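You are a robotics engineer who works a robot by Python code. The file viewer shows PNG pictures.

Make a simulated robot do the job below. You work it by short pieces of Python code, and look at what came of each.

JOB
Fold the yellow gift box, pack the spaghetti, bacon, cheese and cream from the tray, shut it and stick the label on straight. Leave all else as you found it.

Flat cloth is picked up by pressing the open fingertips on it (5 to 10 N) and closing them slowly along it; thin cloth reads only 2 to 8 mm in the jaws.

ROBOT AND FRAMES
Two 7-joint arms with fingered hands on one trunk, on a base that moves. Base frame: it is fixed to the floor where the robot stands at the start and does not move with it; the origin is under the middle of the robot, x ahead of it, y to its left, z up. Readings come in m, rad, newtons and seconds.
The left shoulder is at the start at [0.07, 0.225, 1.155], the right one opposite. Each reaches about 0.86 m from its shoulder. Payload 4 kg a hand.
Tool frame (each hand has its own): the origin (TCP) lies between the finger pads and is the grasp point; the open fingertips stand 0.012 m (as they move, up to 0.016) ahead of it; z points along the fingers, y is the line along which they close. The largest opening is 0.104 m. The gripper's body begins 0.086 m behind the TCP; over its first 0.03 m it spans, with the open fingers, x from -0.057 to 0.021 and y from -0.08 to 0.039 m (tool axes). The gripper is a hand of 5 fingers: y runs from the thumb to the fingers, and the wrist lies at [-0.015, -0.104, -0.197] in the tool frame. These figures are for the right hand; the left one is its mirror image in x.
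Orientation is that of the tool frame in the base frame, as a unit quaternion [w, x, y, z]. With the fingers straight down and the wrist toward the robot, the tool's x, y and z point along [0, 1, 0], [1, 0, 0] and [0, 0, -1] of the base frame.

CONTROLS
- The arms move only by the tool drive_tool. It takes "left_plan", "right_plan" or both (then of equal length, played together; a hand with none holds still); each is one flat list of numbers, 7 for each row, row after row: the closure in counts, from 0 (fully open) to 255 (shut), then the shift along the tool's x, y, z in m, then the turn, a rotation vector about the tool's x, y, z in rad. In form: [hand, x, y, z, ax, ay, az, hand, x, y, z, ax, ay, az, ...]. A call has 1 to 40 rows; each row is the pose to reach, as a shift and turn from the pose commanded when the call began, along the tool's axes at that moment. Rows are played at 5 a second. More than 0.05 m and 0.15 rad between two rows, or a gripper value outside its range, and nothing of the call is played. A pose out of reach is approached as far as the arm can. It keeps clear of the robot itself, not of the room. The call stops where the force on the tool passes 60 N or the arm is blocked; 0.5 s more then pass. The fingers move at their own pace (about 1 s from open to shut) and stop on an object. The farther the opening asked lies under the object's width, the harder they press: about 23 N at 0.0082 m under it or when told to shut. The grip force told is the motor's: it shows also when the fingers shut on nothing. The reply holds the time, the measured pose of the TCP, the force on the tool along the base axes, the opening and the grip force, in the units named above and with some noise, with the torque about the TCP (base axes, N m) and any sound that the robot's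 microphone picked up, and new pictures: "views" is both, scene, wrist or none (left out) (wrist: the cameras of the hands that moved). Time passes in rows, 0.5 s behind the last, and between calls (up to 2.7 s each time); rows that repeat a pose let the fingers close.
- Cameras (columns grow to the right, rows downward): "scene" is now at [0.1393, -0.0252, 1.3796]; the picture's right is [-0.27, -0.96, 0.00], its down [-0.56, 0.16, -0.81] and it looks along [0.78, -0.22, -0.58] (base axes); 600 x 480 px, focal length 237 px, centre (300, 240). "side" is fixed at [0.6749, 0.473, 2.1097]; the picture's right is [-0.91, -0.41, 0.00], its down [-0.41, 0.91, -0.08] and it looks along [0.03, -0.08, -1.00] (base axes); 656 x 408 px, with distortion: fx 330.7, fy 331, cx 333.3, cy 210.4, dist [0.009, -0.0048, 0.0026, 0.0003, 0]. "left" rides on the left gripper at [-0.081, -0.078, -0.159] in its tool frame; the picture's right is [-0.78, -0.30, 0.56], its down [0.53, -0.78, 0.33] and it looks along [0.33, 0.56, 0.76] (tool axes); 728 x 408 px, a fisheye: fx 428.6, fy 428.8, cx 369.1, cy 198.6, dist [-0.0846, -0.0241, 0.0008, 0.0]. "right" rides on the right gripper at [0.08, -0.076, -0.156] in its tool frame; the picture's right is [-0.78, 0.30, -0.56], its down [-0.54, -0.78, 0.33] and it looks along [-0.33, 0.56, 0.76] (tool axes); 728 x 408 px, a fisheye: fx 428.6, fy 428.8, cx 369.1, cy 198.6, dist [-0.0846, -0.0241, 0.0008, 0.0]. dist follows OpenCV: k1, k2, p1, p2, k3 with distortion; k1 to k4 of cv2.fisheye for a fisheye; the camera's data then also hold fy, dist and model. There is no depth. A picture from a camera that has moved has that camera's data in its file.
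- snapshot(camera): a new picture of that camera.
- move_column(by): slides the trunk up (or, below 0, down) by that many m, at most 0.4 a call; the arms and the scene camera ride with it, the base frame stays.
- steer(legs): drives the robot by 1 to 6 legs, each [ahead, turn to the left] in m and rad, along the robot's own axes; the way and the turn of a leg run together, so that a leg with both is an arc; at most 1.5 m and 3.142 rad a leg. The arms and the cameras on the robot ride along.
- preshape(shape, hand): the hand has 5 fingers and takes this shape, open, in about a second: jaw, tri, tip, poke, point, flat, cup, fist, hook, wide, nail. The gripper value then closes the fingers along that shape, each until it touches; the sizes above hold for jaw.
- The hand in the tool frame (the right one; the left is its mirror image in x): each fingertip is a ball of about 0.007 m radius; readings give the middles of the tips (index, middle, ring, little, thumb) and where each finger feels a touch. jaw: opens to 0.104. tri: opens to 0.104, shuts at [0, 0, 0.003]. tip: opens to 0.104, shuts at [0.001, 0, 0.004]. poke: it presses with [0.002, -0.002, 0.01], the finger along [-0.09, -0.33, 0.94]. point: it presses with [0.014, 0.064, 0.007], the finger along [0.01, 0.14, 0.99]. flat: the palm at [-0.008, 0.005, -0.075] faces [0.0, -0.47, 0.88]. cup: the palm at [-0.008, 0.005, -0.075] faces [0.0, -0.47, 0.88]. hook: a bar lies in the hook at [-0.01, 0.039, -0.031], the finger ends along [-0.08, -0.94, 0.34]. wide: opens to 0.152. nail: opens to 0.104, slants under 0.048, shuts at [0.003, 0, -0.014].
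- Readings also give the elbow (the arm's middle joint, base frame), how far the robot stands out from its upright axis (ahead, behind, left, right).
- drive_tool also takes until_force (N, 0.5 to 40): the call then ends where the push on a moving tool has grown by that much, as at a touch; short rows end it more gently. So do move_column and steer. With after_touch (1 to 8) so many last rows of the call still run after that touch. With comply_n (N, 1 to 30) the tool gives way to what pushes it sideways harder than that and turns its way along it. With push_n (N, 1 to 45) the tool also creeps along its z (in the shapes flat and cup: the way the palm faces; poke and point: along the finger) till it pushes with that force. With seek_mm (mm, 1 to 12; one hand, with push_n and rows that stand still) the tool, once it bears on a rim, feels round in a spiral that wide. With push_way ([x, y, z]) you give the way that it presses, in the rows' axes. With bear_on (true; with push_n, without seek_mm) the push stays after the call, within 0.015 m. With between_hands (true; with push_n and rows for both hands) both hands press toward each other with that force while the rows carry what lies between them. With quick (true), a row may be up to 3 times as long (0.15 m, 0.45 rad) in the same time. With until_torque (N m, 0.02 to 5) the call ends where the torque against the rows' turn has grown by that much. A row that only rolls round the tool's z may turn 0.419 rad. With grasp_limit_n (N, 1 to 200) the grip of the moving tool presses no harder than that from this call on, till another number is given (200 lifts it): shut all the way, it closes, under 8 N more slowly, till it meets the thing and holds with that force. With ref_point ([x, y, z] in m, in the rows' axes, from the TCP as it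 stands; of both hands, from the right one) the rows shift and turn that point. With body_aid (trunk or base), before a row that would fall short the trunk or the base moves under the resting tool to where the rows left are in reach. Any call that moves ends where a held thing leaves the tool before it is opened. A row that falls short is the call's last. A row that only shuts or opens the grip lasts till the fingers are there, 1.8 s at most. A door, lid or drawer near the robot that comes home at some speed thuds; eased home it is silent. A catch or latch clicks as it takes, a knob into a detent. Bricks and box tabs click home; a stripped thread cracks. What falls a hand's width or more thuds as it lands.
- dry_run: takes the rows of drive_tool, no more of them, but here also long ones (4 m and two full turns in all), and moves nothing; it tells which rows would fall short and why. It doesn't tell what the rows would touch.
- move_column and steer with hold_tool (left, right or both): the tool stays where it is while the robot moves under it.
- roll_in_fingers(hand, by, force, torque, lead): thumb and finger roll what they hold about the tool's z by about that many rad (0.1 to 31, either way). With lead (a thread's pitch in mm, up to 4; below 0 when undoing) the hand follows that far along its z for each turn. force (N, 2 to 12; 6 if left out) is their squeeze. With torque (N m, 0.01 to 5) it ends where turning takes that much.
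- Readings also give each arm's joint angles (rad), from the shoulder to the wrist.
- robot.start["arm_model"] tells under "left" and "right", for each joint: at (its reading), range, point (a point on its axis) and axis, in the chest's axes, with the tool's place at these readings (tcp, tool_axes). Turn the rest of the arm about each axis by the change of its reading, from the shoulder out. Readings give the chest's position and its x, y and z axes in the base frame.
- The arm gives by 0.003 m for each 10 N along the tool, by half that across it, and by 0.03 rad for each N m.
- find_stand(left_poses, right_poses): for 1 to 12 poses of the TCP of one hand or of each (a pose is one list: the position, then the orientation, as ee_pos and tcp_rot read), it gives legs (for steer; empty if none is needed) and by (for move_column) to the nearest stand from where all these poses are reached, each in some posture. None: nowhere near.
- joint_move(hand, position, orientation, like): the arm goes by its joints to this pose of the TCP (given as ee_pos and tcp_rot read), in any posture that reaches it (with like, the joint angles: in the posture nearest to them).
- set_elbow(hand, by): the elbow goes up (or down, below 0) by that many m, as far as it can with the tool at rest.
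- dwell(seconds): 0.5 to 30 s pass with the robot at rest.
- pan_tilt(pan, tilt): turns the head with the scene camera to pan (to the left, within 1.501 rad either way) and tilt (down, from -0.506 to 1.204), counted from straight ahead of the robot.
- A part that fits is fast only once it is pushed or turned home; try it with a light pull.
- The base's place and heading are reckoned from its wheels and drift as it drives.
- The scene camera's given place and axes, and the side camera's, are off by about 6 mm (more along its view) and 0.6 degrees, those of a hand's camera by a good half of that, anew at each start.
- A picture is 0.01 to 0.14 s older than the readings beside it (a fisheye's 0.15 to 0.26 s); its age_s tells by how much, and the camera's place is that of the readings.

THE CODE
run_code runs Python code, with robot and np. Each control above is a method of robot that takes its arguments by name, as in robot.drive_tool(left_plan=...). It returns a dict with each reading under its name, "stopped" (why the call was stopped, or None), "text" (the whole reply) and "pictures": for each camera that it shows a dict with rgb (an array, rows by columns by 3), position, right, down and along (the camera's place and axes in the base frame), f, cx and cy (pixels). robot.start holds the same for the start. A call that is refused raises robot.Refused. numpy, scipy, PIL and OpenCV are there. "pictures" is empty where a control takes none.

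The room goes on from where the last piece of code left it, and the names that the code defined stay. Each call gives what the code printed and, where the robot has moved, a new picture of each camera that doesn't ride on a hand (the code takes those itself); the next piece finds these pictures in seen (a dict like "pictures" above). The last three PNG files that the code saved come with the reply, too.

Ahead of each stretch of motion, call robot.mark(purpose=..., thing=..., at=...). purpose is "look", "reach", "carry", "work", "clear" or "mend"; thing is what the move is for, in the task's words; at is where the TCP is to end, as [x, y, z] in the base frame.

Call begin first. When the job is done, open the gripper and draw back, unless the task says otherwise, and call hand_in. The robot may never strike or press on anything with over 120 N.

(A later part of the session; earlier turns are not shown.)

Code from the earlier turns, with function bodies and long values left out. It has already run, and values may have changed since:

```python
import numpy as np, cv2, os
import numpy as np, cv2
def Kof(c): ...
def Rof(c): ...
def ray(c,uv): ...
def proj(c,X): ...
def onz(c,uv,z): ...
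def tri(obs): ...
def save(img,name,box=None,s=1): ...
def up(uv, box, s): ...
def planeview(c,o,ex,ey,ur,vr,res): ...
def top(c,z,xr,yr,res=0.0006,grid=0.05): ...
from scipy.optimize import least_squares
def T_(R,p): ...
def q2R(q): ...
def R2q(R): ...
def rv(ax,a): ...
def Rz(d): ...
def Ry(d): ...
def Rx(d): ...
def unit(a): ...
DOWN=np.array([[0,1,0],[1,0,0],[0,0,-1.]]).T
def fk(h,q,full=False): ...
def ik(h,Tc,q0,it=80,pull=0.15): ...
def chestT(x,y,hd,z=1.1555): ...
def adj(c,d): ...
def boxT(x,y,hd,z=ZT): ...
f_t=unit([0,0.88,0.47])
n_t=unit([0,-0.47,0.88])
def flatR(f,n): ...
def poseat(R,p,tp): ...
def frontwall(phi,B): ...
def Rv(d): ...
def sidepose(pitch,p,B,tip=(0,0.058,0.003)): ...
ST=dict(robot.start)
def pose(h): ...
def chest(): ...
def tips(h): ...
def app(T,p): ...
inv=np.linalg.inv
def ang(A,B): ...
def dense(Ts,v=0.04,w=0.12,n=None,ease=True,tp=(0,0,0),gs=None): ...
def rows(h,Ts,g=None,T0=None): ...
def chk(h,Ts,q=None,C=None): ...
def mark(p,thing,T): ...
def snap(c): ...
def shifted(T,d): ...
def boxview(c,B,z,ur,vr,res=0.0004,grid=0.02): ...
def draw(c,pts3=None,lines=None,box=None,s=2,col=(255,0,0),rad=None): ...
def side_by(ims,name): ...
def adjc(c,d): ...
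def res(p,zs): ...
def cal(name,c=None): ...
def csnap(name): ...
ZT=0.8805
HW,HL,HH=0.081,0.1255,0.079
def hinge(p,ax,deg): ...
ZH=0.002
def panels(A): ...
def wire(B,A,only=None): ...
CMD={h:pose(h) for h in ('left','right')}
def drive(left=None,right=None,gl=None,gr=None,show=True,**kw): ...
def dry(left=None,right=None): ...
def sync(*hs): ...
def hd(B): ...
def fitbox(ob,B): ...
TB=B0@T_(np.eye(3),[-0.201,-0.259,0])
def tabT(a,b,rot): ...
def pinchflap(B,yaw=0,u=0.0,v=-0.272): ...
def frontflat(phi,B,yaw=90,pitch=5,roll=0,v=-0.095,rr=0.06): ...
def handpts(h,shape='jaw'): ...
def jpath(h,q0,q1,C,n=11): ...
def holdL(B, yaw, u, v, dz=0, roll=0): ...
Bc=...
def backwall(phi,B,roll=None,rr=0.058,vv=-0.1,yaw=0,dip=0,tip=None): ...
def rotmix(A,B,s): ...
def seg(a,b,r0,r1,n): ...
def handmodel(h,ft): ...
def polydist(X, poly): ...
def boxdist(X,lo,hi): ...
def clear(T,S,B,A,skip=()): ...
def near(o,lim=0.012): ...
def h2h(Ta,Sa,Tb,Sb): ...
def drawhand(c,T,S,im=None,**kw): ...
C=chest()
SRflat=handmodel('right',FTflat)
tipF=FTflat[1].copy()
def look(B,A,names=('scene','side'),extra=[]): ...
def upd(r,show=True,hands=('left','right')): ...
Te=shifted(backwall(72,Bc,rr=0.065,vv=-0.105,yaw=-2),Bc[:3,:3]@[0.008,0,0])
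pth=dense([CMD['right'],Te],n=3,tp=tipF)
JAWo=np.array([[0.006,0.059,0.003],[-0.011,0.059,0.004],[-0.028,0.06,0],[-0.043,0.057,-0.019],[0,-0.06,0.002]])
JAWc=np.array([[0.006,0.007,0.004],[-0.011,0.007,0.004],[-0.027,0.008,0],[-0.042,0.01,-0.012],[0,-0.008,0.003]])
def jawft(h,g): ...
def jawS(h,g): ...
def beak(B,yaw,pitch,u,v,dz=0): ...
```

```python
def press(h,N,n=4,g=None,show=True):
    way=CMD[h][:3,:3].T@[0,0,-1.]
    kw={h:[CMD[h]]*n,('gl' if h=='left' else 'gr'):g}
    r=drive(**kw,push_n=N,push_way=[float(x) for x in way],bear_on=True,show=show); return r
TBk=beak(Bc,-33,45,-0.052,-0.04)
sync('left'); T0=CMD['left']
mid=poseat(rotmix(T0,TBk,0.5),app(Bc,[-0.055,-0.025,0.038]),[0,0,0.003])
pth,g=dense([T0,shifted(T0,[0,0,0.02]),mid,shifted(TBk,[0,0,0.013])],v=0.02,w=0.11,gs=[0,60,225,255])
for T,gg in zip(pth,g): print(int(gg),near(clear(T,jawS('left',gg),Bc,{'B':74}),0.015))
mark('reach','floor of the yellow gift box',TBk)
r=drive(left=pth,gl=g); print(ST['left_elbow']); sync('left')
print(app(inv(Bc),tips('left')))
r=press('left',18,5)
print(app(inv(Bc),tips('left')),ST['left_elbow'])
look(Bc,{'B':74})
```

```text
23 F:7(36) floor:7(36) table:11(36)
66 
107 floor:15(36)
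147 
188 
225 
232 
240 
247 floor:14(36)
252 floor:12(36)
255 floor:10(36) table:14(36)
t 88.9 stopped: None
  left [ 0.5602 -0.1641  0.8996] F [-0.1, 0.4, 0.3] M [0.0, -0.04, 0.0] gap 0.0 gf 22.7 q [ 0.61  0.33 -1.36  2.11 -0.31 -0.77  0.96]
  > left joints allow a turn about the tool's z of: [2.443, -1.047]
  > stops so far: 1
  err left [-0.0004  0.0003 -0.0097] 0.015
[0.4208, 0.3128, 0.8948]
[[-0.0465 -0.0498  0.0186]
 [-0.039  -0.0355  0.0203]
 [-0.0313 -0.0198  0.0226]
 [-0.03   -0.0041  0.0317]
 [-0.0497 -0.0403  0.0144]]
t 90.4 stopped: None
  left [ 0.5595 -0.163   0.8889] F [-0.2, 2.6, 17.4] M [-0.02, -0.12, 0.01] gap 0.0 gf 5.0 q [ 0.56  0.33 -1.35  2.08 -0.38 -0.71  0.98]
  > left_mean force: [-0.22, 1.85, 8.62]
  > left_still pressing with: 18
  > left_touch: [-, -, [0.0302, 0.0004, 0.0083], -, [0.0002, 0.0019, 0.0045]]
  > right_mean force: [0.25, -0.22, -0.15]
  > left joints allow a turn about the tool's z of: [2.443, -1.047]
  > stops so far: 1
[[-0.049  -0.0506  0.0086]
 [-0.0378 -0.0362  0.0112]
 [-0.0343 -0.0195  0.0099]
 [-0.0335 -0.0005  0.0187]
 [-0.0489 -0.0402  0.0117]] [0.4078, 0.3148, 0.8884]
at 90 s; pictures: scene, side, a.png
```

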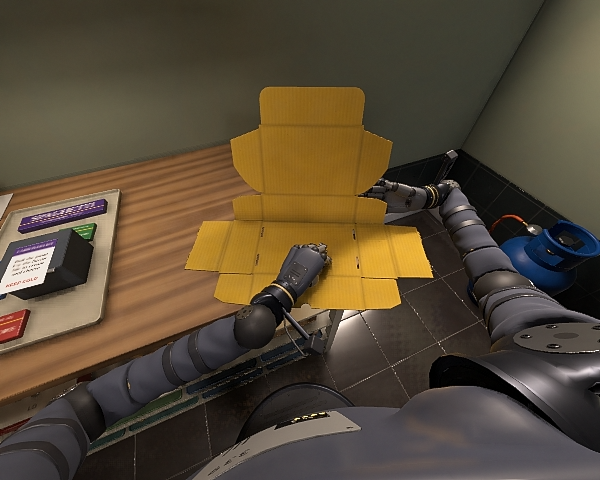

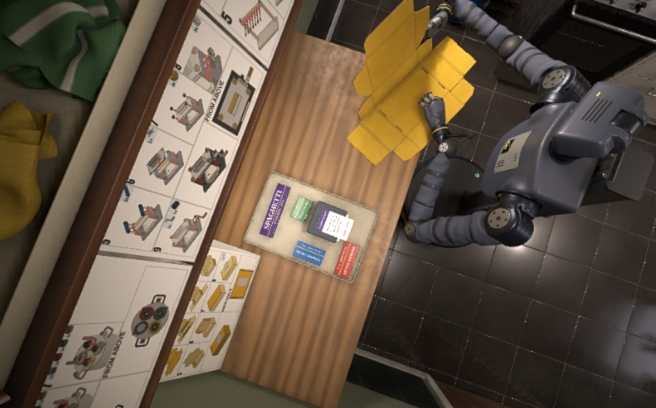

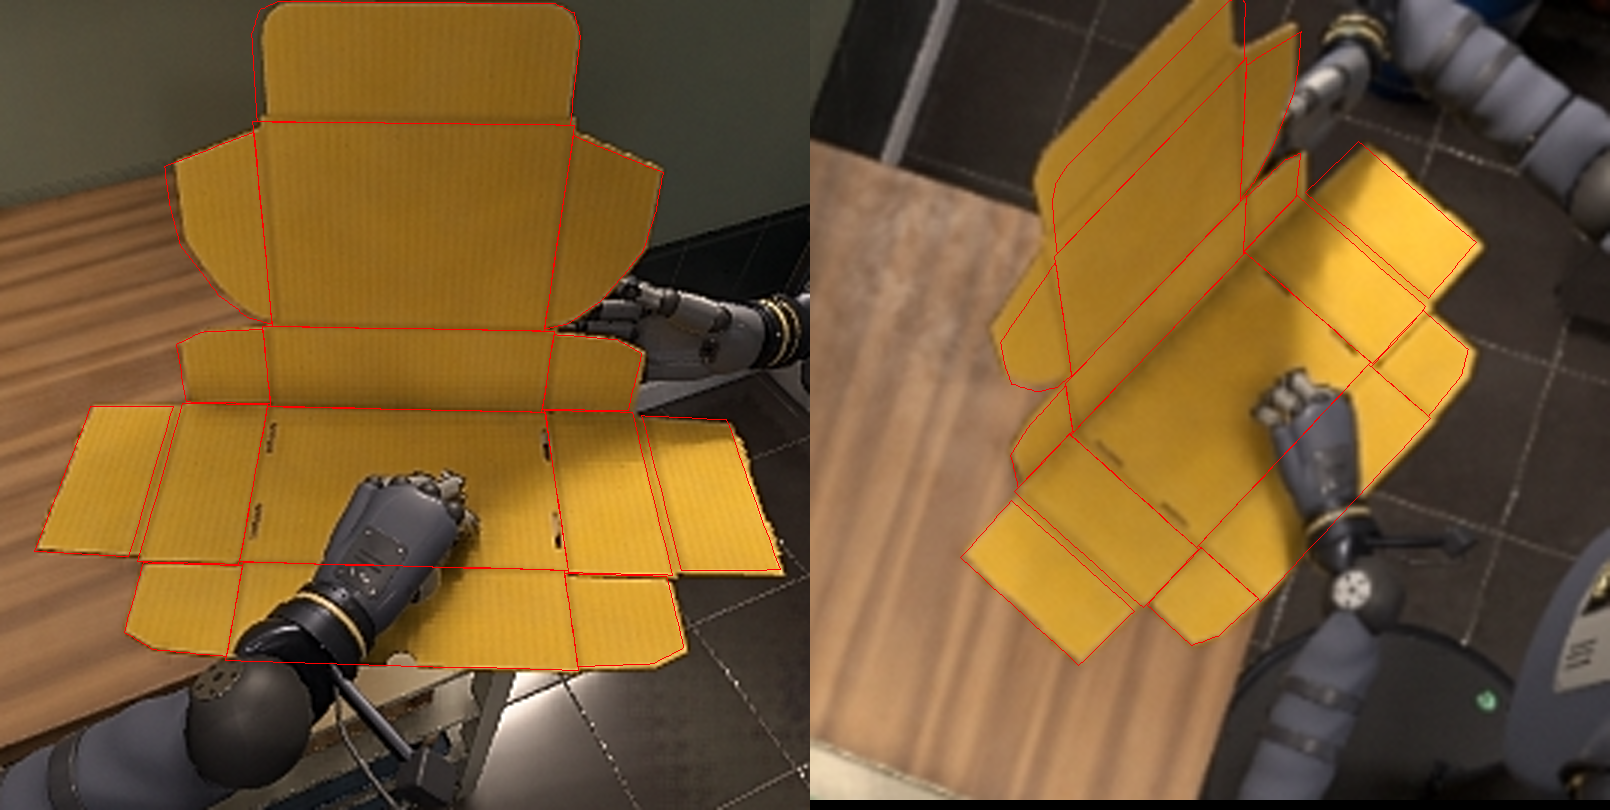

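```python
lib7=r'''
from scipy.ndimage import map_coordinates
def yellowness(rgb):
    f=rgb.astype(np.float32)+4; r,g,b=f[...,0],f[...,1],f[...,2]
    return np.clip((g-b)/(g+b)*1.0,0,1)
def robotspheres():
    S=[]
    for h in ('left','right'):
        H=handmodel(h,ST[h+'_fingertips']); S.append(np.c_[app(pose(h),H[:,:3]),H[:,3]])
        pp=app(chest(),fk(h,ST[h+'_joint angles'],True)[1])
        S.append(np.array(seg(pp[1],pp[3],0.07,0.06,10)+seg(pp[3],pp[5],0.06,0.048,12)))
    return np.vstack(S)
def samples(A,step=0.007):
    out=[]
    for k,(T,p) in panels(A).items():
        for a,b in zip(p,p[1:]):
            n=max(1,int(np.linalg.norm(b-a)/step))
            for s in (np.arange(n)+0.5)/n: out.append((k,a+(b-a)*s,unit(b-a)))
    return out
def fitall(B,A,free,cams,iters=(6,4,2.5),verbose=True,posefree=True):
    A=dict(A); sm=samples(A); keys=[s[0] for s in sm]; P0=np.array([s[1] for s in sm]); D0=np.array([s[2] for s in sm])
    idx={k:np.array([i for i,kk in enumerate(keys) if kk==k]) for k in set(keys)}
    def unpack(x): return boxT(x[0],x[1],x[2],ZT),{**A,**dict(zip(free,x[3:]))}
    def world(x,P):
        Bx,Ax=unpack(x); W=np.zeros_like(P)
        for k,(T,_) in panels(Ax).items(): W[idx[k]]=app(Bx@T,P[idx[k]])
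        return W
    x=np.array([B[0,3],B[1,3],hd(B)]+[A.get(k,0) for k in free],float); x00=x.copy(); RS=robotspheres()
    Y=[cv2.GaussianBlur(yellowness(c['rgb']),(0,0),0.6) for c in cams]
    for rad in iters:
        W=world(x,P0); W2=world(x,P0+D0*0.002); data=[]; Bx,Ax=unpack(x)
        for c,y in zip(cams,Y):
            sc=2.5 if c.get('model')=='fisheye' else 1.0
            H_,W_=y.shape; mask=np.zeros((H_*2,W_*2),np.uint8)
            for ln in wire(Bx,Ax):
                Xl=np.vstack([np.linspace(a,b,6) for a,b in zip(ln,ln[1:])])
                if ((Xl-c['position'])@np.array(c['along'])).min()<0.02: continue
                cv2.fillPoly(mask,[np.round((proj(c,Xl)*2+0.5)*8).astype(np.int32)],1,shift=3)
            uv=proj(c,W); t=proj(c,W2)-uv; tl=np.linalg.norm(t,axis=1); t/=tl[:,None]+1e-9; nrm=np.c_[t[:,1],-t[:,0]]
            g=lambda im,p,o=0,k=1:map_coordinates(im,[p[...,1]*k+(k-1)/2,p[...,0]*k+(k-1)/2],order=o,mode='nearest')
            m1=g(mask,uv+nrm*1.5*sc,0,2); m2=g(mask,uv-nrm*1.5*sc,0,2)
            nrm[m1>m2]*=-1
            ok=(m1!=m2)&(g(mask,uv+nrm*3*sc,0,2)==0)&(uv[:,0]>4)&(uv[:,0]<W_-5)&(uv[:,1]>4)&(uv[:,1]<H_-5)&((W-c['position'])@np.array(c['along'])>0.03)
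            dv=W-c['position']; dl=np.linalg.norm(dv,axis=1); dv/=dl[:,None]; rel=RS[:,:3]-c['position']; keep=np.linalg.norm(rel,axis=1)>RS[:,3]+0.012; rel=rel[keep]
            al=dv@rel.T; perp=np.sqrt(np.maximum((rel**2).sum(1)[None]-al**2,0))
            ok&=~((perp<RS[keep,3][None]+0.004)&(al>0)&(al<dl[:,None]+0.0)).any(1)
            ss=np.arange(-rad*sc,rad*sc+0.01,0.25*sc); pr=g(y,uv[:,None]+nrm[:,None]*ss[None,:,None],1); gr=-np.gradient(pr,axis=1)/(0.25)
            j=gr.argmax(1); ok&=(gr.max(1)>0.07)&(j>0)&(j<len(ss)-1)
            # the rim of the board lies about 1.5 mm outside its middle plane
            data.append((c,np.where(ok)[0],uv+nrm*ss[j][:,None],nrm,sc))
        def f(xx):
            Wx=world(xx,P0); r=[(((proj(c,Wx[i]).reshape(-1,2)-tg[i])*nr[i]).sum(1)+0.25*sc)/(0.6*sc) for c,i,tg,nr,sc in data if len(i)]
            return np.r_[np.concatenate(r),(xx[3:]-x00[3:])/12,(xx[:3]-x00[:3])/([0.02,0.02,5] if posefree else [1e-4,1e-4,0.02])]
        o=least_squares(f,x,loss='soft_l1',x_scale=np.r_[0.001,0.001,0.3,np.ones(len(free))]); x=o.x
    sd=np.sqrt(np.diag(np.linalg.pinv(o.jac.T@o.jac)))
    if verbose: print('fit',x[:3].round(4),{k:(round(float(v),1),round(float(s),1)) for k,v,s in zip(free,x[3:],sd[3:])},'n',[len(d[1]) for d in data],'med',np.median(abs(o.fun)).round(2))
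    return unpack(x)
'''
open('lib7.py','w').write(lib7); exec(lib7)
cs,cd=csnap('scene'),csnap('side')
A={'B':73}
_=fitall(Bc,A,['B','lid','eBR','dR','oR'],[cd])
Bn,An=fitall(Bc,A,['B','lid','eBR','dR','oR'],[cs])
Bn,An=fitall(Bc,A,['B','lid','eBR','dR','oR'],[cs,cd])
look(Bn,An)
```

```text
fit [  0.6136  -0.14   -20.2523] {'B': (63.6, 0.8), 'lid': (7.0, 1.1), 'eBR': (-1.1, 1.9), 'dR': (3.3, 1.3), 'oR': (4.7, 0.4)} n [231] med 0.48
fit [  0.6191  -0.1412 -19.672 ] {'B': (71.3, 1.1), 'lid': (-0.2, 1.7), 'eBR': (0.2, 1.8), 'dR': (3.4, 2.4), 'oR': (3.3, 0.3)} n [244] med 1.03
fit [  0.6177  -0.1407 -19.7875] {'B': (68.4, 0.6), 'lid': (2.1, 0.8), 'eBR': (-0.7, 1.4), 'dR': (4.1, 1.1), 'oR': (3.9, 0.2)} n [250, 226] med 1.11
at 90 s; pictures: a.png
```

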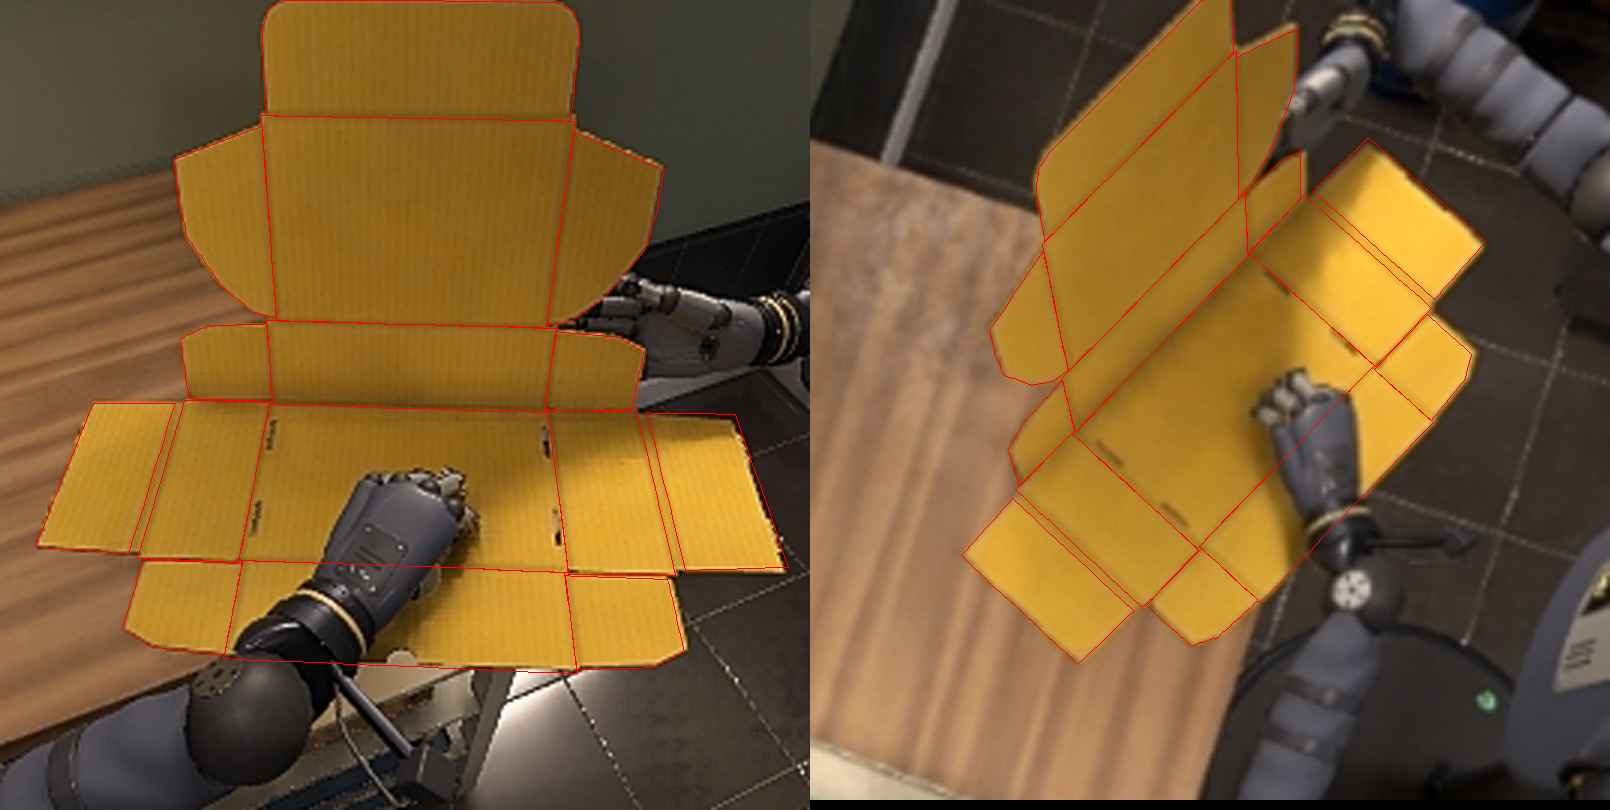

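```python
def yellowness(rgb):
    f=rgb.astype(np.float32); return np.clip((f[...,1]-f[...,2])/130,0,1.5)
Bn,An=fitall(Bc,{'B':71},['B','lid','eBR','dR','oR'],[cs,cd])
Bc=Bn
SL=handmodel('left',ST['left_fingertips'])
for p in (140,145,150): print(p,near(clear(pose('left'),SL,Bc,{'B':p},skip=('floor','F')),0.03))
ph=(74,81,89,97,105,113,121,129,136,141,144,145,145)
f6=[backwall(p,Bc,rr=0.064,vv=-0.1,yaw=-3) for p in ph]
mark('work','back wall of the yellow gift box',f6[-1])
r=drive(right=f6)
print(ST['left_ft_force'],ST['left_torque'],ST['left_ee_pos'])
look(Bc,{'B':145}); os.rename('a.png','b.png')
f7=[backwall(p,Bc,rr=0.064,yaw=-3) for p in (141,134,126,118,110,102,94)]+[shifted(backwall(p,Bc,rr=0.064,yaw=-2),Bc[:3,:3]@[d,0,0]) for p,d in ((88,0.002),(84,0.006),(83,0.008))]
mark('clear','back wall of the yellow gift box',f7[-1])
r=drive(right=f7)
Bn,An=fitall(Bc,{'B':88},['B','lid','eBR','dR','oR'],[csnap('scene'),csnap('side')])
look(Bn,An)
```

```text
fit [  0.6192  -0.1428 -19.5362] {'B': (71.1, 0.5), 'lid': (-1.8, 0.7), 'eBR': (1.1, 0.9), 'dR': (0.1, 0.8), 'oR': (0.4, 0.2)} n [267, 256] med 0.45
140 table:2(0) lid:17(53)
145 table:2(0) lid:2(53)
150 lid:-13(53) table:2(0) tuck:25(46)
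t 93.5 stopped: None
  right [ 0.5449 -0.3079  0.8768] F [5.5, 0.1, 6.6] M [0.27, -0.01, -0.28] gap 0.0001 gf 0.1 q [-0.    0.75  0.25  1.6   2.02 -1.66 -0.76]
  > left_still pressing with: 18
  > left_touch: [-, -, [0.0318, 0.0008, 0.008], -, [0.0013, 0.0035, 0.0057]]
  > right_touch: [[0.012, 0.0959, -0.0227], [-0.0105, 0.1042, -0.0164], [-0.0318, 0.0957, -0.0191], [-0.0479, 0.0225, -0.0713], [0.0405, 0.0539, -0.042]]
  > right joints allow a turn about the tool's z of: [3.84, -1.92]
  > stops so far: 1
  err right [ 0.0003 -0.0009  0.0023] 0.012
[0.7, 2.2, 18.8] [-0.03, -0.19, 0.04] [0.5592, -0.1629, 0.8885]
t 96.0 stopped: None
  right [ 0.5927 -0.3251  0.9623] F [1.6, -0.3, 0.6] M [-0.03, 0.05, -0.07] gap 0.0001 gf 0.1 q [ 0.39  0.77 -0.08  1.13  2.36 -1.87  0.14]
  > left_still pressing with: 18
  > left_touch: [-, -, [0.0327, 0.0004, 0.0083], -, [0.0007, 0.0031, 0.0055]]
  > right_touch: [[0.0109, 0.09, -0.0148], -, -, -, -]
  > right joints allow a turn about the tool's z of: [1.571, -0.698]
  > stops so far: 1
  err right [-0.0019  0.0009 -0.0013] 0.006
fit [  0.619   -0.1428 -19.5888] {'B': (83.7, 0.4), 'lid': (-0.6, 0.6), 'eBR': (0.9, 0.9), 'dR': (-0.0, 0.7), 'oR': (0.5, 0.2)} n [265, 252] med 0.44
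at 96 s; pictures: scene, side, b.png, a.png
```

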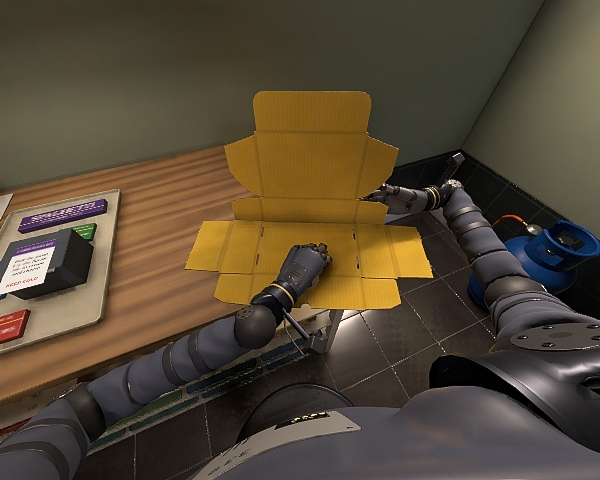

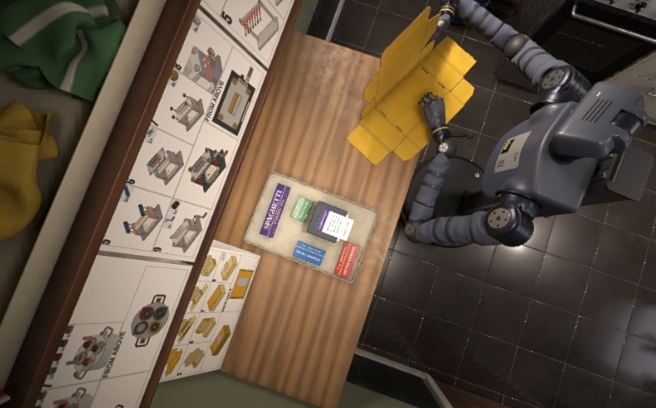

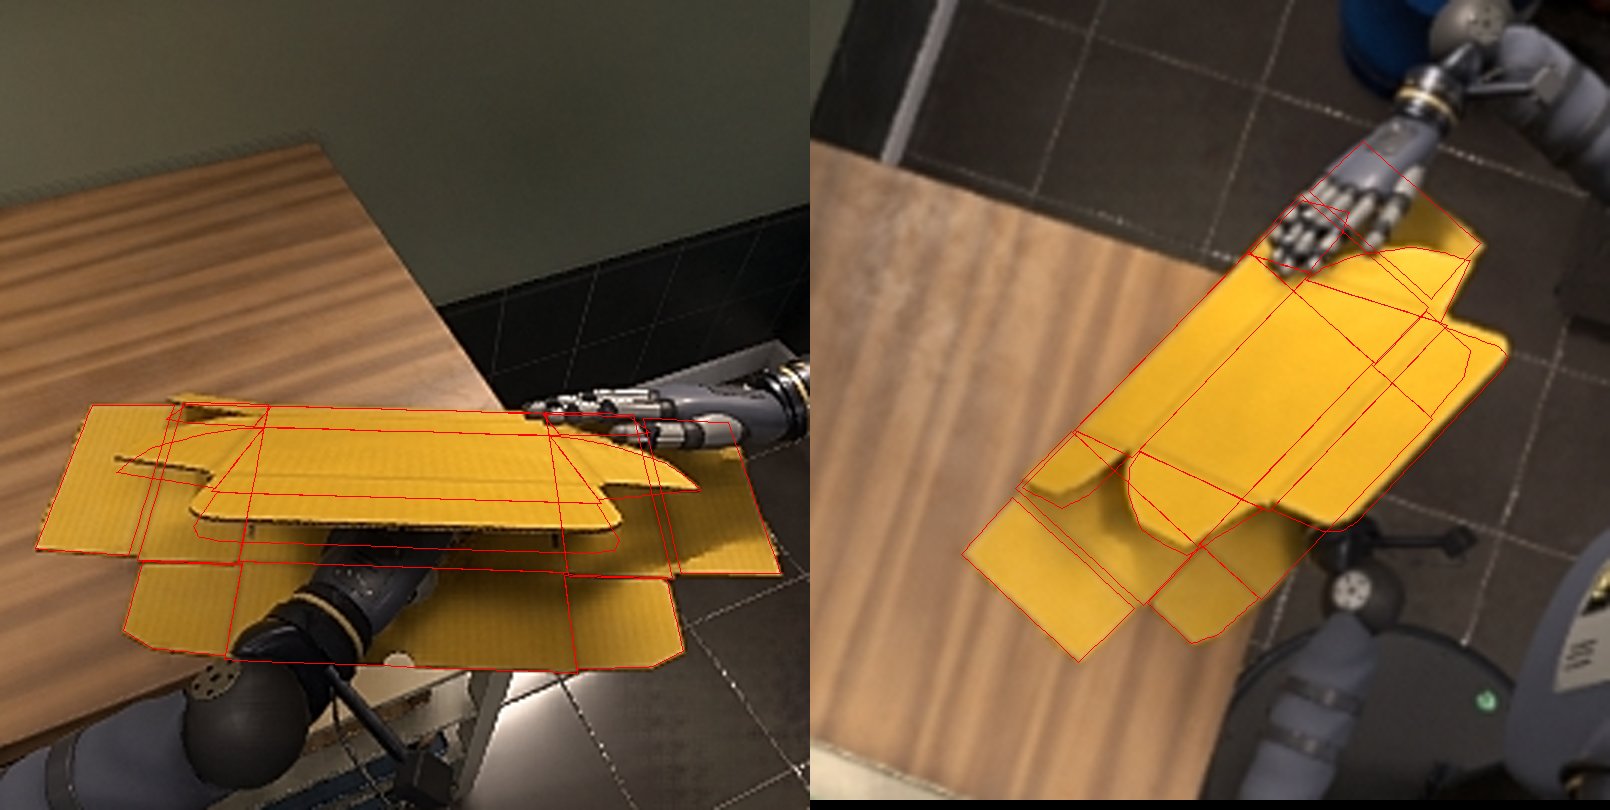

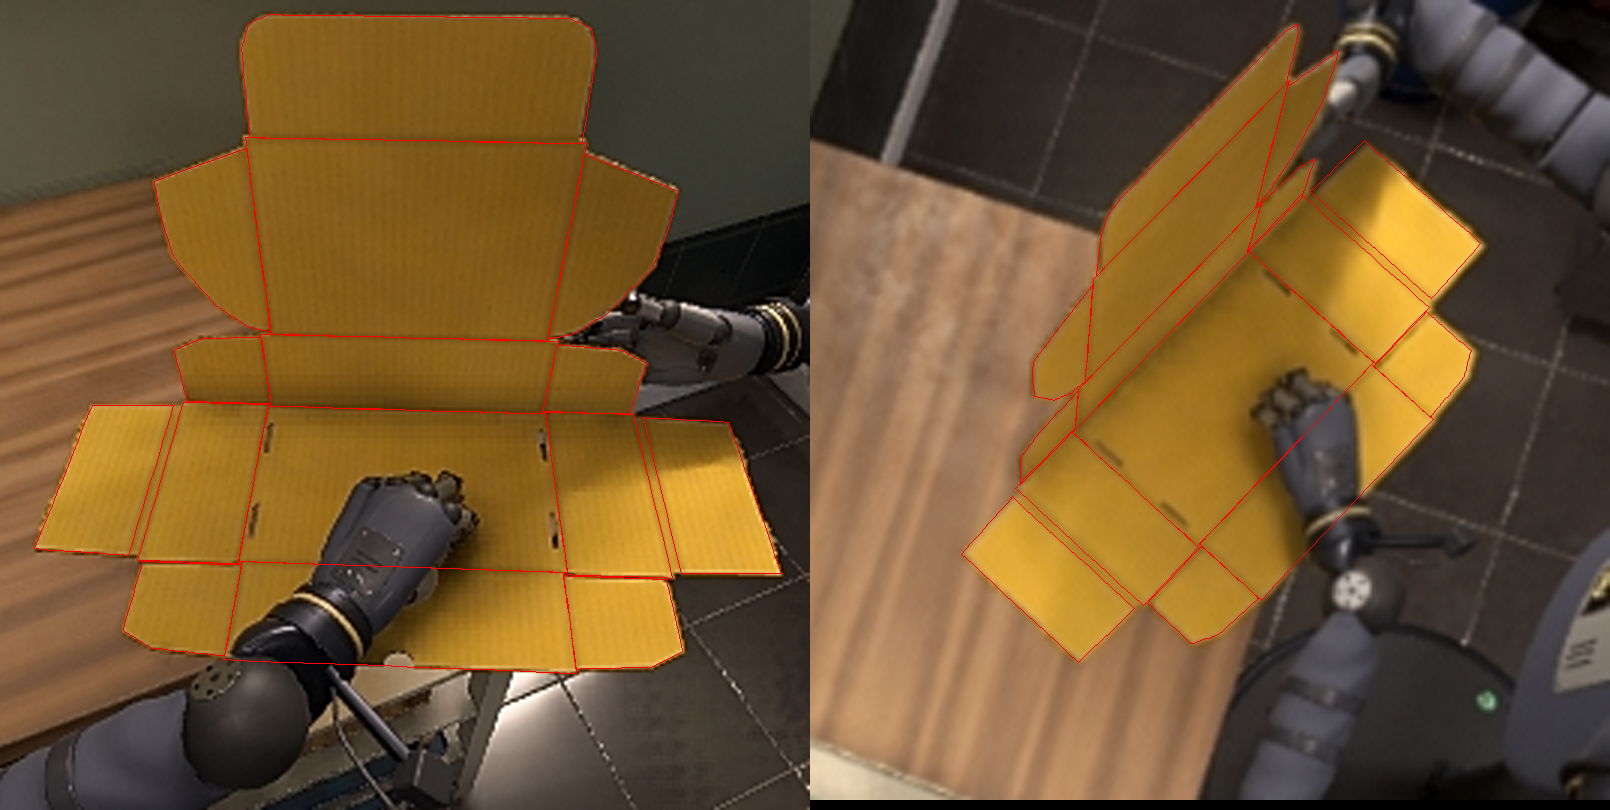

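```python
ft=np.array(ST['right_fingertips']); print(ft,np.c_[ft@f_t,ft@n_t]); print(app(inv(Bn),tips('right')))
print(app(inv(Bn)@pose('right'),[0.0109,0.09,-0.0148]))
c=csnap('right'); draw(c,tips('right'),box=(280,20,560,240),s=5,rad=0.007).save('b.png')
draw(csnap('scene'),tips('right'),box=(340,170,420,230),s=14,rad=0.007).save('a.png')
```

```text
[[ 0.0118  0.0929 -0.0211]
 [-0.0112  0.1028 -0.0148]
 [-0.0317  0.0981 -0.0249]
 [-0.0536  0.0713 -0.0309]
 [ 0.0421  0.0559 -0.0462]] [[ 0.072  -0.0624]
 [ 0.0837 -0.0615]
 [ 0.0748 -0.0682]
 [ 0.0483 -0.0608]
 [ 0.0275 -0.0671]]
[[ 0.1019 -0.1106  0.0855]
 [ 0.0986 -0.099   0.0626]
 [ 0.1025 -0.1082  0.0416]
 [ 0.0918 -0.1345  0.0209]
 [ 0.1088 -0.155   0.1154]]
[ 0.0949 -0.1099  0.0854]
at 96 s; pictures: b.png, a.png
```

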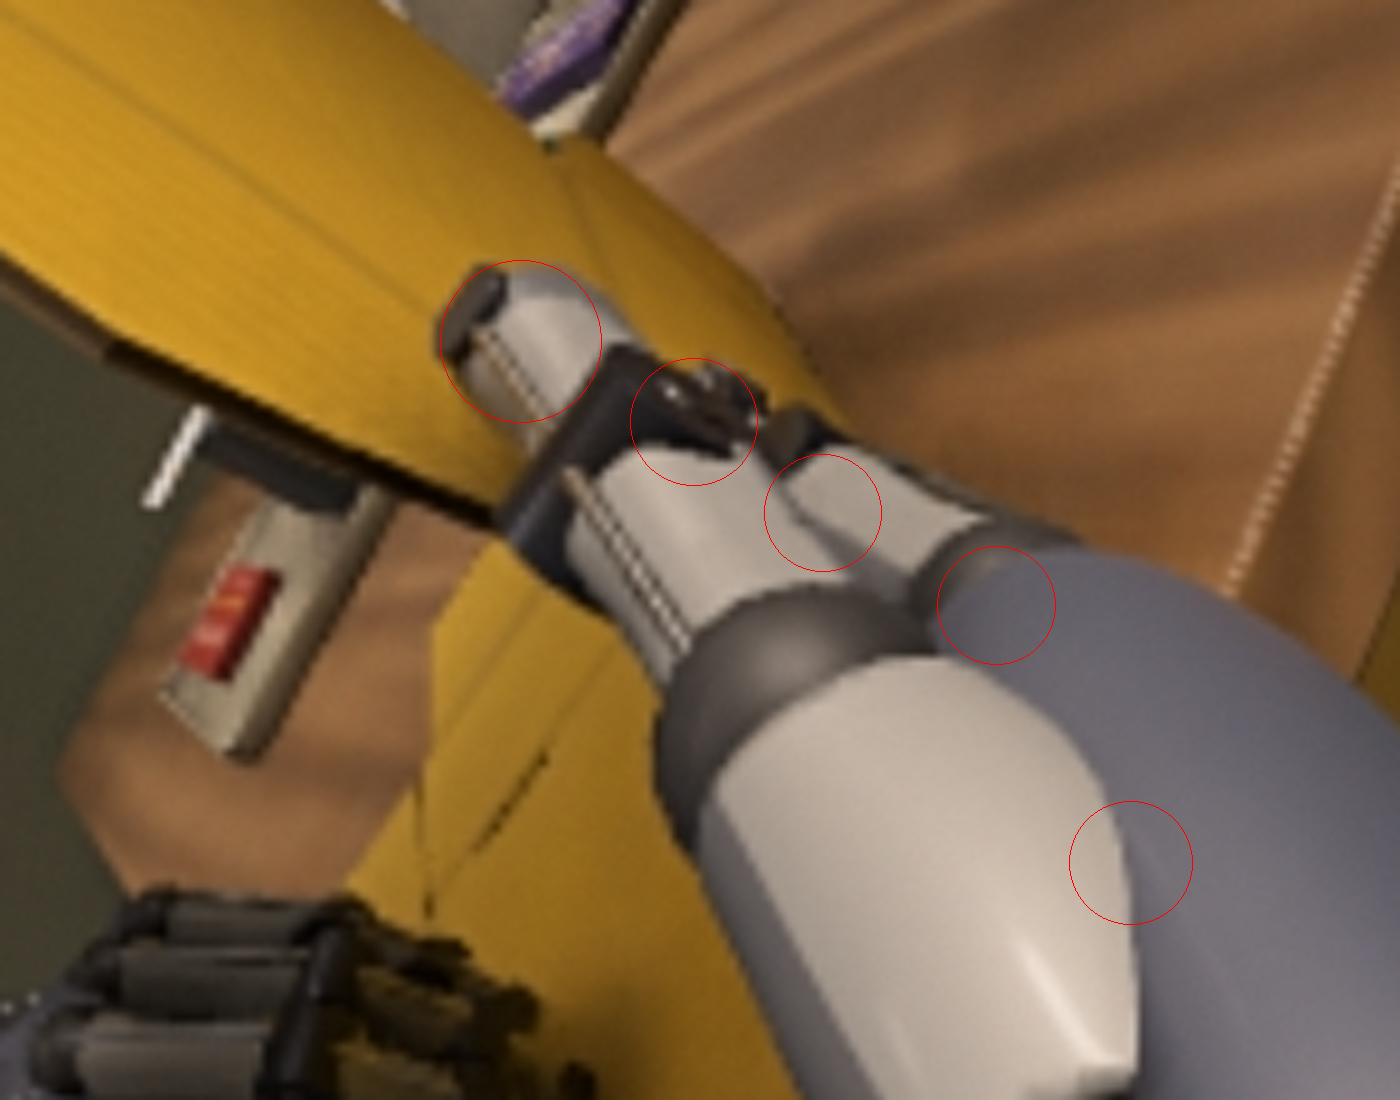

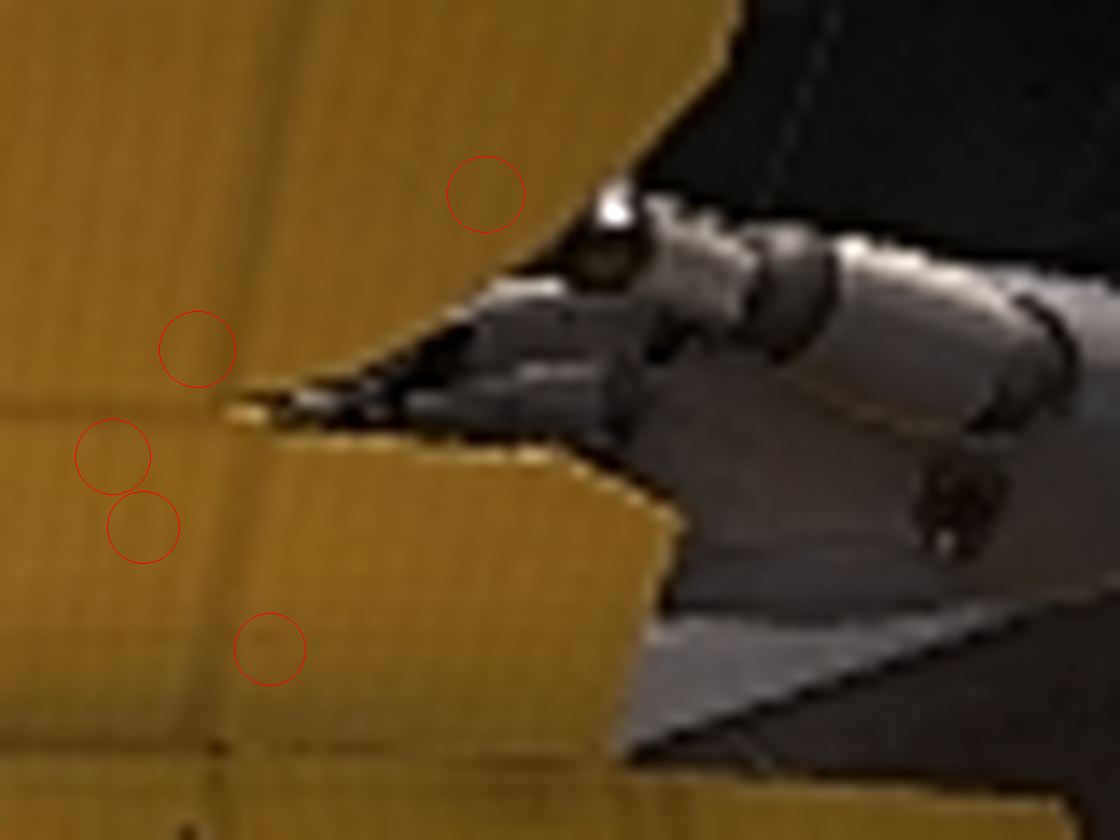

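```python
Bc=Bn
Te=shifted(backwall(74,Bc,rr=0.062,vv=-0.178,yaw=-6),Bc[:3,:3]@[0.012,0,0])
pth=dense([CMD['right'],shifted(backwall(76,Bc,rr=0.063,vv=-0.125,yaw=-4),Bc[:3,:3]@[0.012,0,0]),Te],v=0.025,tp=tipF)
mark('reach','back right ear of the yellow gift box',Te)
r=drive(right=pth)
Bn,An=fitall(Bc,{'B':78},['B','lid','eBR','eBL','dR','oR'],[csnap('scene'),csnap('side')])
look(Bn,An)
```

```text
t 97.7 stopped: None
  right [ 0.5785 -0.3994  0.9722] F [0.3, -0.1, -0.5] M [-0.01, 0.01, -0.02] gap 0.0001 gf 0.0 q [ 0.38  0.88 -0.06  0.96  2.46 -1.98  0.22]
  > left_still pressing with: 18
  > left_touch: [-, -, [0.0321, 0.0012, 0.0084], -, [0.0019, 0.0028, 0.0051]]
  > right joints allow a turn about the tool's z of: [0.873, -0.524]
  > stops so far: 1
  err right [-0.0021 -0.0009  0.002 ] 0.004
fit [  0.6191  -0.143  -19.5288] {'B': (69.0, 0.6), 'lid': (-1.7, 0.8), 'eBR': (3.6, 0.9), 'eBL': (0.9, 0.9), 'dR': (1.0, 0.9), 'oR': (0.4, 0.2)} n [269, 254] med 0.45
at 98 s; pictures: scene, side, a.png
```

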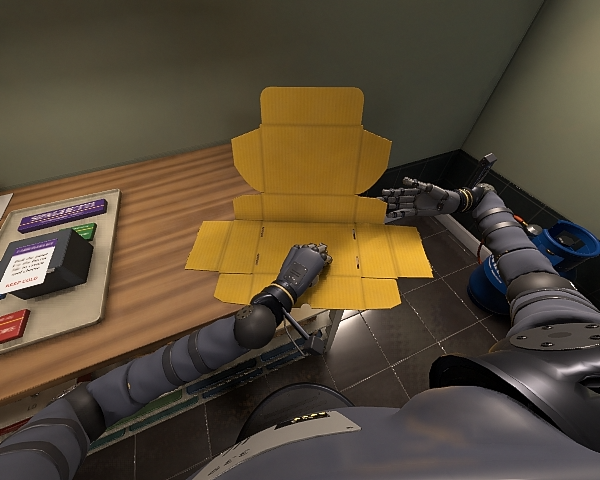

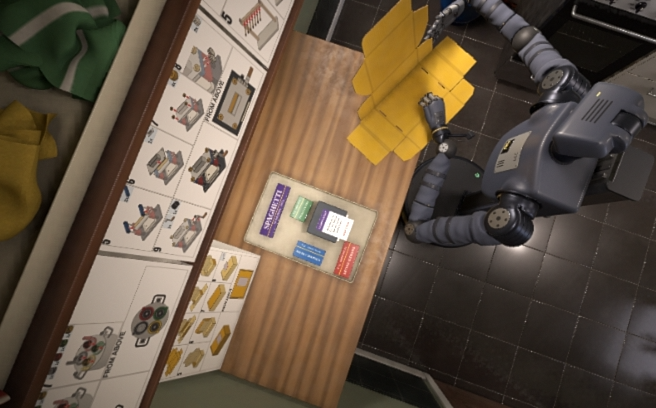

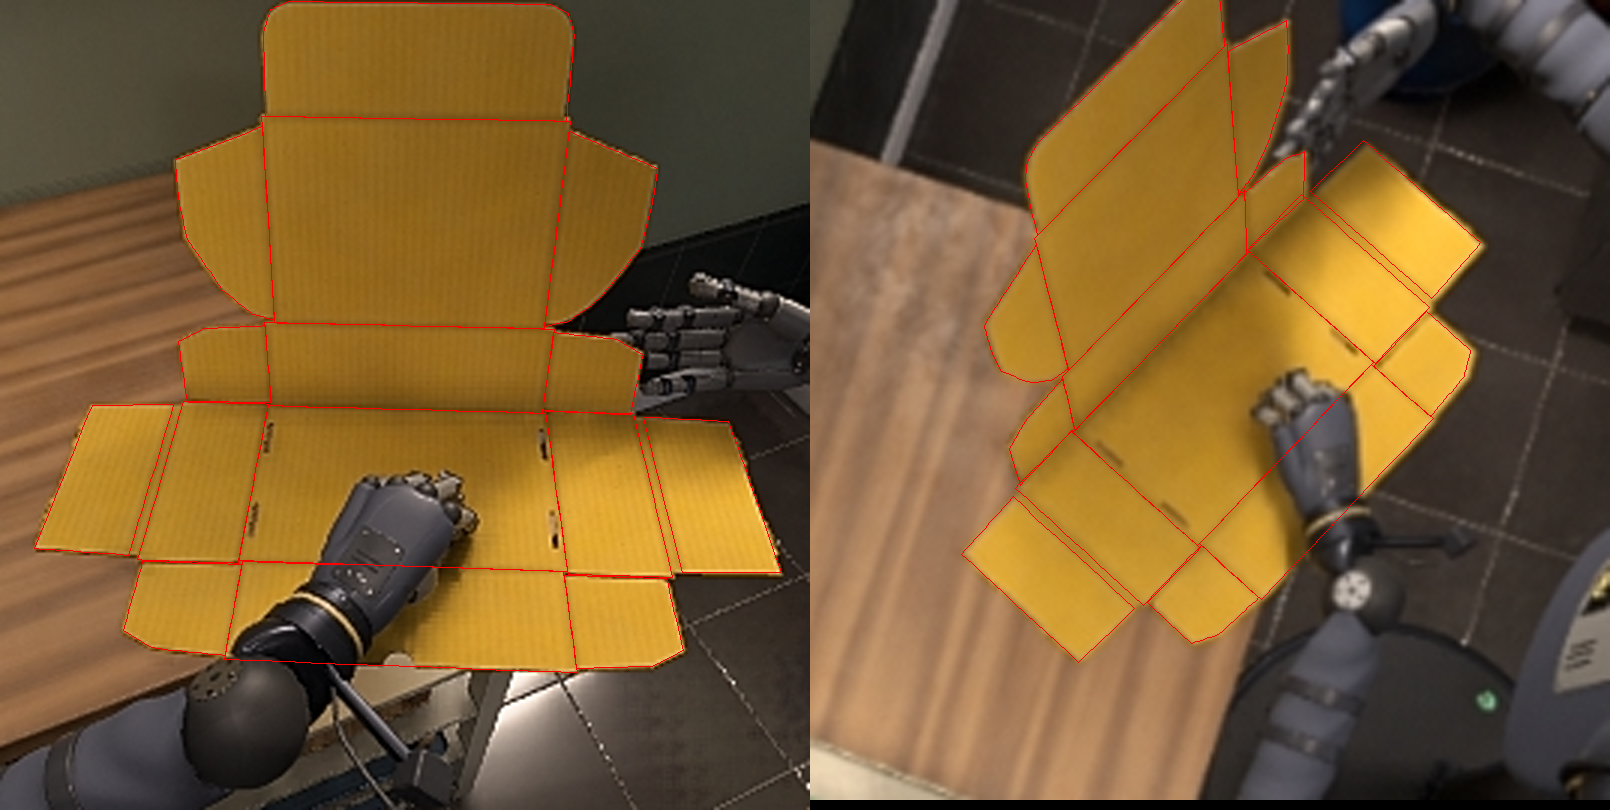

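```python
Bc=Bn; A={'B':69,'lid':-2}
def track(h,Ts,q,C,pull=0,sub=3):
    Ci=inv(C); out=[]
    for T in Ts:
        q,e,m=ik(h,Ci@T,q,14,pull); out.append((q,e,m))
    return out
qs=np.array([0.68,0.87,-0.57,1.2,1.92,-1.49,1.65])
dr=dense([C@fk('right',qs),C@fk('right',[1.05,1.93,-1.8,2.07,2.85,-0.5,1.23])],v=0.01,w=0.03)
for pull in (0,0.02): print(pull,track('right',dr,qs,C,pull)[-1][0].round(2))
def earR(psi,B,wall,d=0.058,z=0.064,dip=10,su=1):
    # right hand, flat, pushing the back right ear
    a=np.radians(wall); r=np.array([np.cos(a),0,np.sin(a)]); n=np.array([-np.sin(a),0,np.cos(a)]); p=np.radians(psi); vv=np.array([0,1.,0])
    e=-vv*np.cos(p)+n*np.sin(p); ne=vv*np.sin(p)+n*np.cos(p)
    X=np.array([HW,-0.1225,ZH])+d*e-0.008*ne; X=X+r*(z-X[2])/r[2]
    R=Rz(-6-psi*0.2)@Rx(-dip*min(1,psi/40+0.3))@flatR([0,1,0],Ry(-(74+min(psi,60)*0.2))@[0,0,1])
    return B@poseat(R,X,tipF)
psis=list(range(0,125,10))+[124]
walls=np.interp(psis,[0,30,60,90,124],[70,78,76,69,63])
pe=[earR(p,Bc,w) for p,w in zip(psis,walls)]
for p,w,T in zip(psis,walls,pe): print(p,app(inv(Bc)@T,tipF).round(3),near(clear(T,SRflat,Bc,{'B':w,'eBR':p})),h2h(T,SRflat,pose('left'),SL).round(3))
print(app(inv(Bc)@CMD['right'],tipF))
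q=chk('right',pe); dry(right=pe)
```

```text
0 [-1.12  0.94  0.81  2.07  2.03 -0.86  1.88]
0.02 [-0.96  0.84  0.78  2.07  1.91 -1.    1.96]
0 [ 0.112 -0.18   0.064] eBR:-1(9) 0.193
10 [ 0.098 -0.181  0.064] eBR:-1(9) 0.184
20 [ 0.084 -0.18   0.064] eBR:-1(9) 0.174
30 [ 0.072 -0.177  0.064] eBR:-1(9) 0.163
40 [ 0.063 -0.172  0.064] eBR:-1(9) 0.155
50 [ 0.055 -0.166  0.064] eBR:-1(9) 0.145
60 [ 0.049 -0.158  0.064] eBR:-1(9) 0.135
70 [ 0.045 -0.15   0.064] eBR:-1(9) 0.126
80 [ 0.043 -0.14   0.064] eBR:-1(9) 0.117
90 [ 0.043 -0.131  0.064] eBR:-1(9) 0.109
100 [ 0.044 -0.12   0.064] eBR:-1(9) 0.102
110 [ 0.046 -0.11   0.064] eBR:-1(9) 0.097
120 [ 0.051 -0.1    0.064] eBR:-1(9) 0.095
124 [ 0.054 -0.097  0.064] eBR:-1(9) 0.095
[ 0.1184 -0.178   0.0591]
margins 0.05 0.14 0.21 0.28 0.32 0.36 0.4 0.44 0.49 0.53 0.57 0.56 0.53 0.51 q [-0.27  0.58  0.49  2.    2.02 -1.33  0.54]
dry: every row is in reach
right fingertips at the last pose, as now bent (base frame): [[0.628, -0.255, 0.967], [0.634, -0.25, 0.944], [0.626, -0.259, 0.924], [0.6, -0.274, 0.906], [0.604, -0.285, 1.004]]
at 98 s; pictures: scene, side
```

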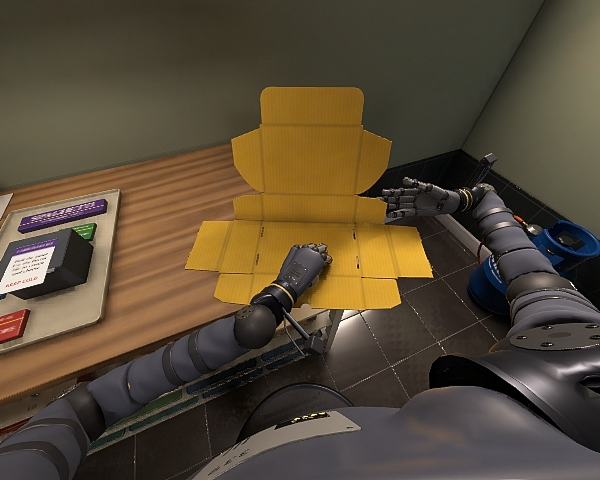

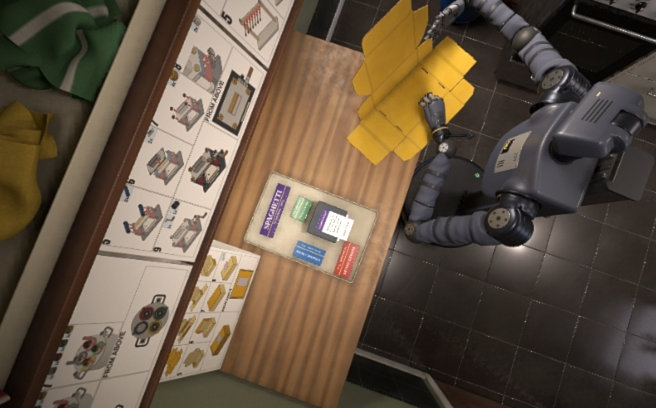

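```python
mark('work','back right ear of the yellow gift box',pe[-1])
r=drive(right=pe+[pe[-1]]); print(ST['right_elbow'])
look(Bc,{'B':63,'eBR':124}); os.rename('a.png','b.png')
Tr=shifted(CMD['right'],Bc[:3,:3]@[-0.025,-0.085,0.003])
mark('clear','back right ear of the yellow gift box',Tr)
r=drive(right=dense([CMD['right'],shifted(CMD['right'],Bc[:3,:3]@[-0.014,-0.035,0]),Tr],v=0.025)); print(ST['right_elbow'])
Bn,An=fitall(Bc,{'B':69,'lid':-2,'eBR':70},['B','lid','eBR','eBL','dR','oR'],[csnap('scene'),csnap('side')])
look(Bn,An,('right','scene','side'))
```

```text
t 101.3 stopped: None
  right [ 0.5337 -0.2519  0.9735] F [0.5, -0.9, 0.7] M [0.0, -0.05, -0.03] gap 0.0001 gf 0.0 q [-0.42  0.83  0.39  2.    2.25 -1.09  0.36]
  > left_still pressing with: 18
  > left_touch: [-, -, [0.032, 0.0013, 0.0079], -, [0.0, 0.003, 0.0049]]
  > right_touch: [-, [-0.0143, 0.1139, -0.0183], -, -, -]
  > right joints allow a turn about the tool's z of: [2.269, -2.094]
  > stops so far: 1
  err right [-0.0006  0.0003 -0.0001] 0.008
[0.1603, -0.4738, 0.947]
t 103.2 stopped: None
  right [ 0.4811 -0.3231  0.9768] F [-0.5, 0.5, -1.0] M [0.03, 0.0, 0.01] gap 0.0001 gf 0.1 q [-0.6   0.77  0.68  1.92  2.35 -1.34  0.29]
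  > left_still pressing with: 18
  > left_touch: [-, -, [0.0327, 0.0013, 0.0083], -, [0.0007, 0.0039, 0.0054]]
  > right joints allow a turn about the tool's z of: [2.793, -1.745]
  > stops so far: 1
  err right [-0.0012  0.0008  0.0002] 0.005
[0.1176, -0.4643, 0.9605]
fit [  0.6192  -0.1429 -19.5498] {'B': (63.5, 0.5), 'lid': (-1.1, 0.8), 'eBR': (63.7, 0.7), 'eBL': (1.5, 1.0), 'dR': (2.4, 0.9), 'oR': (0.4, 0.3)} n [247, 241] med 0.44
at 103 s; pictures: scene, side, b.png, right.png, a.png
```

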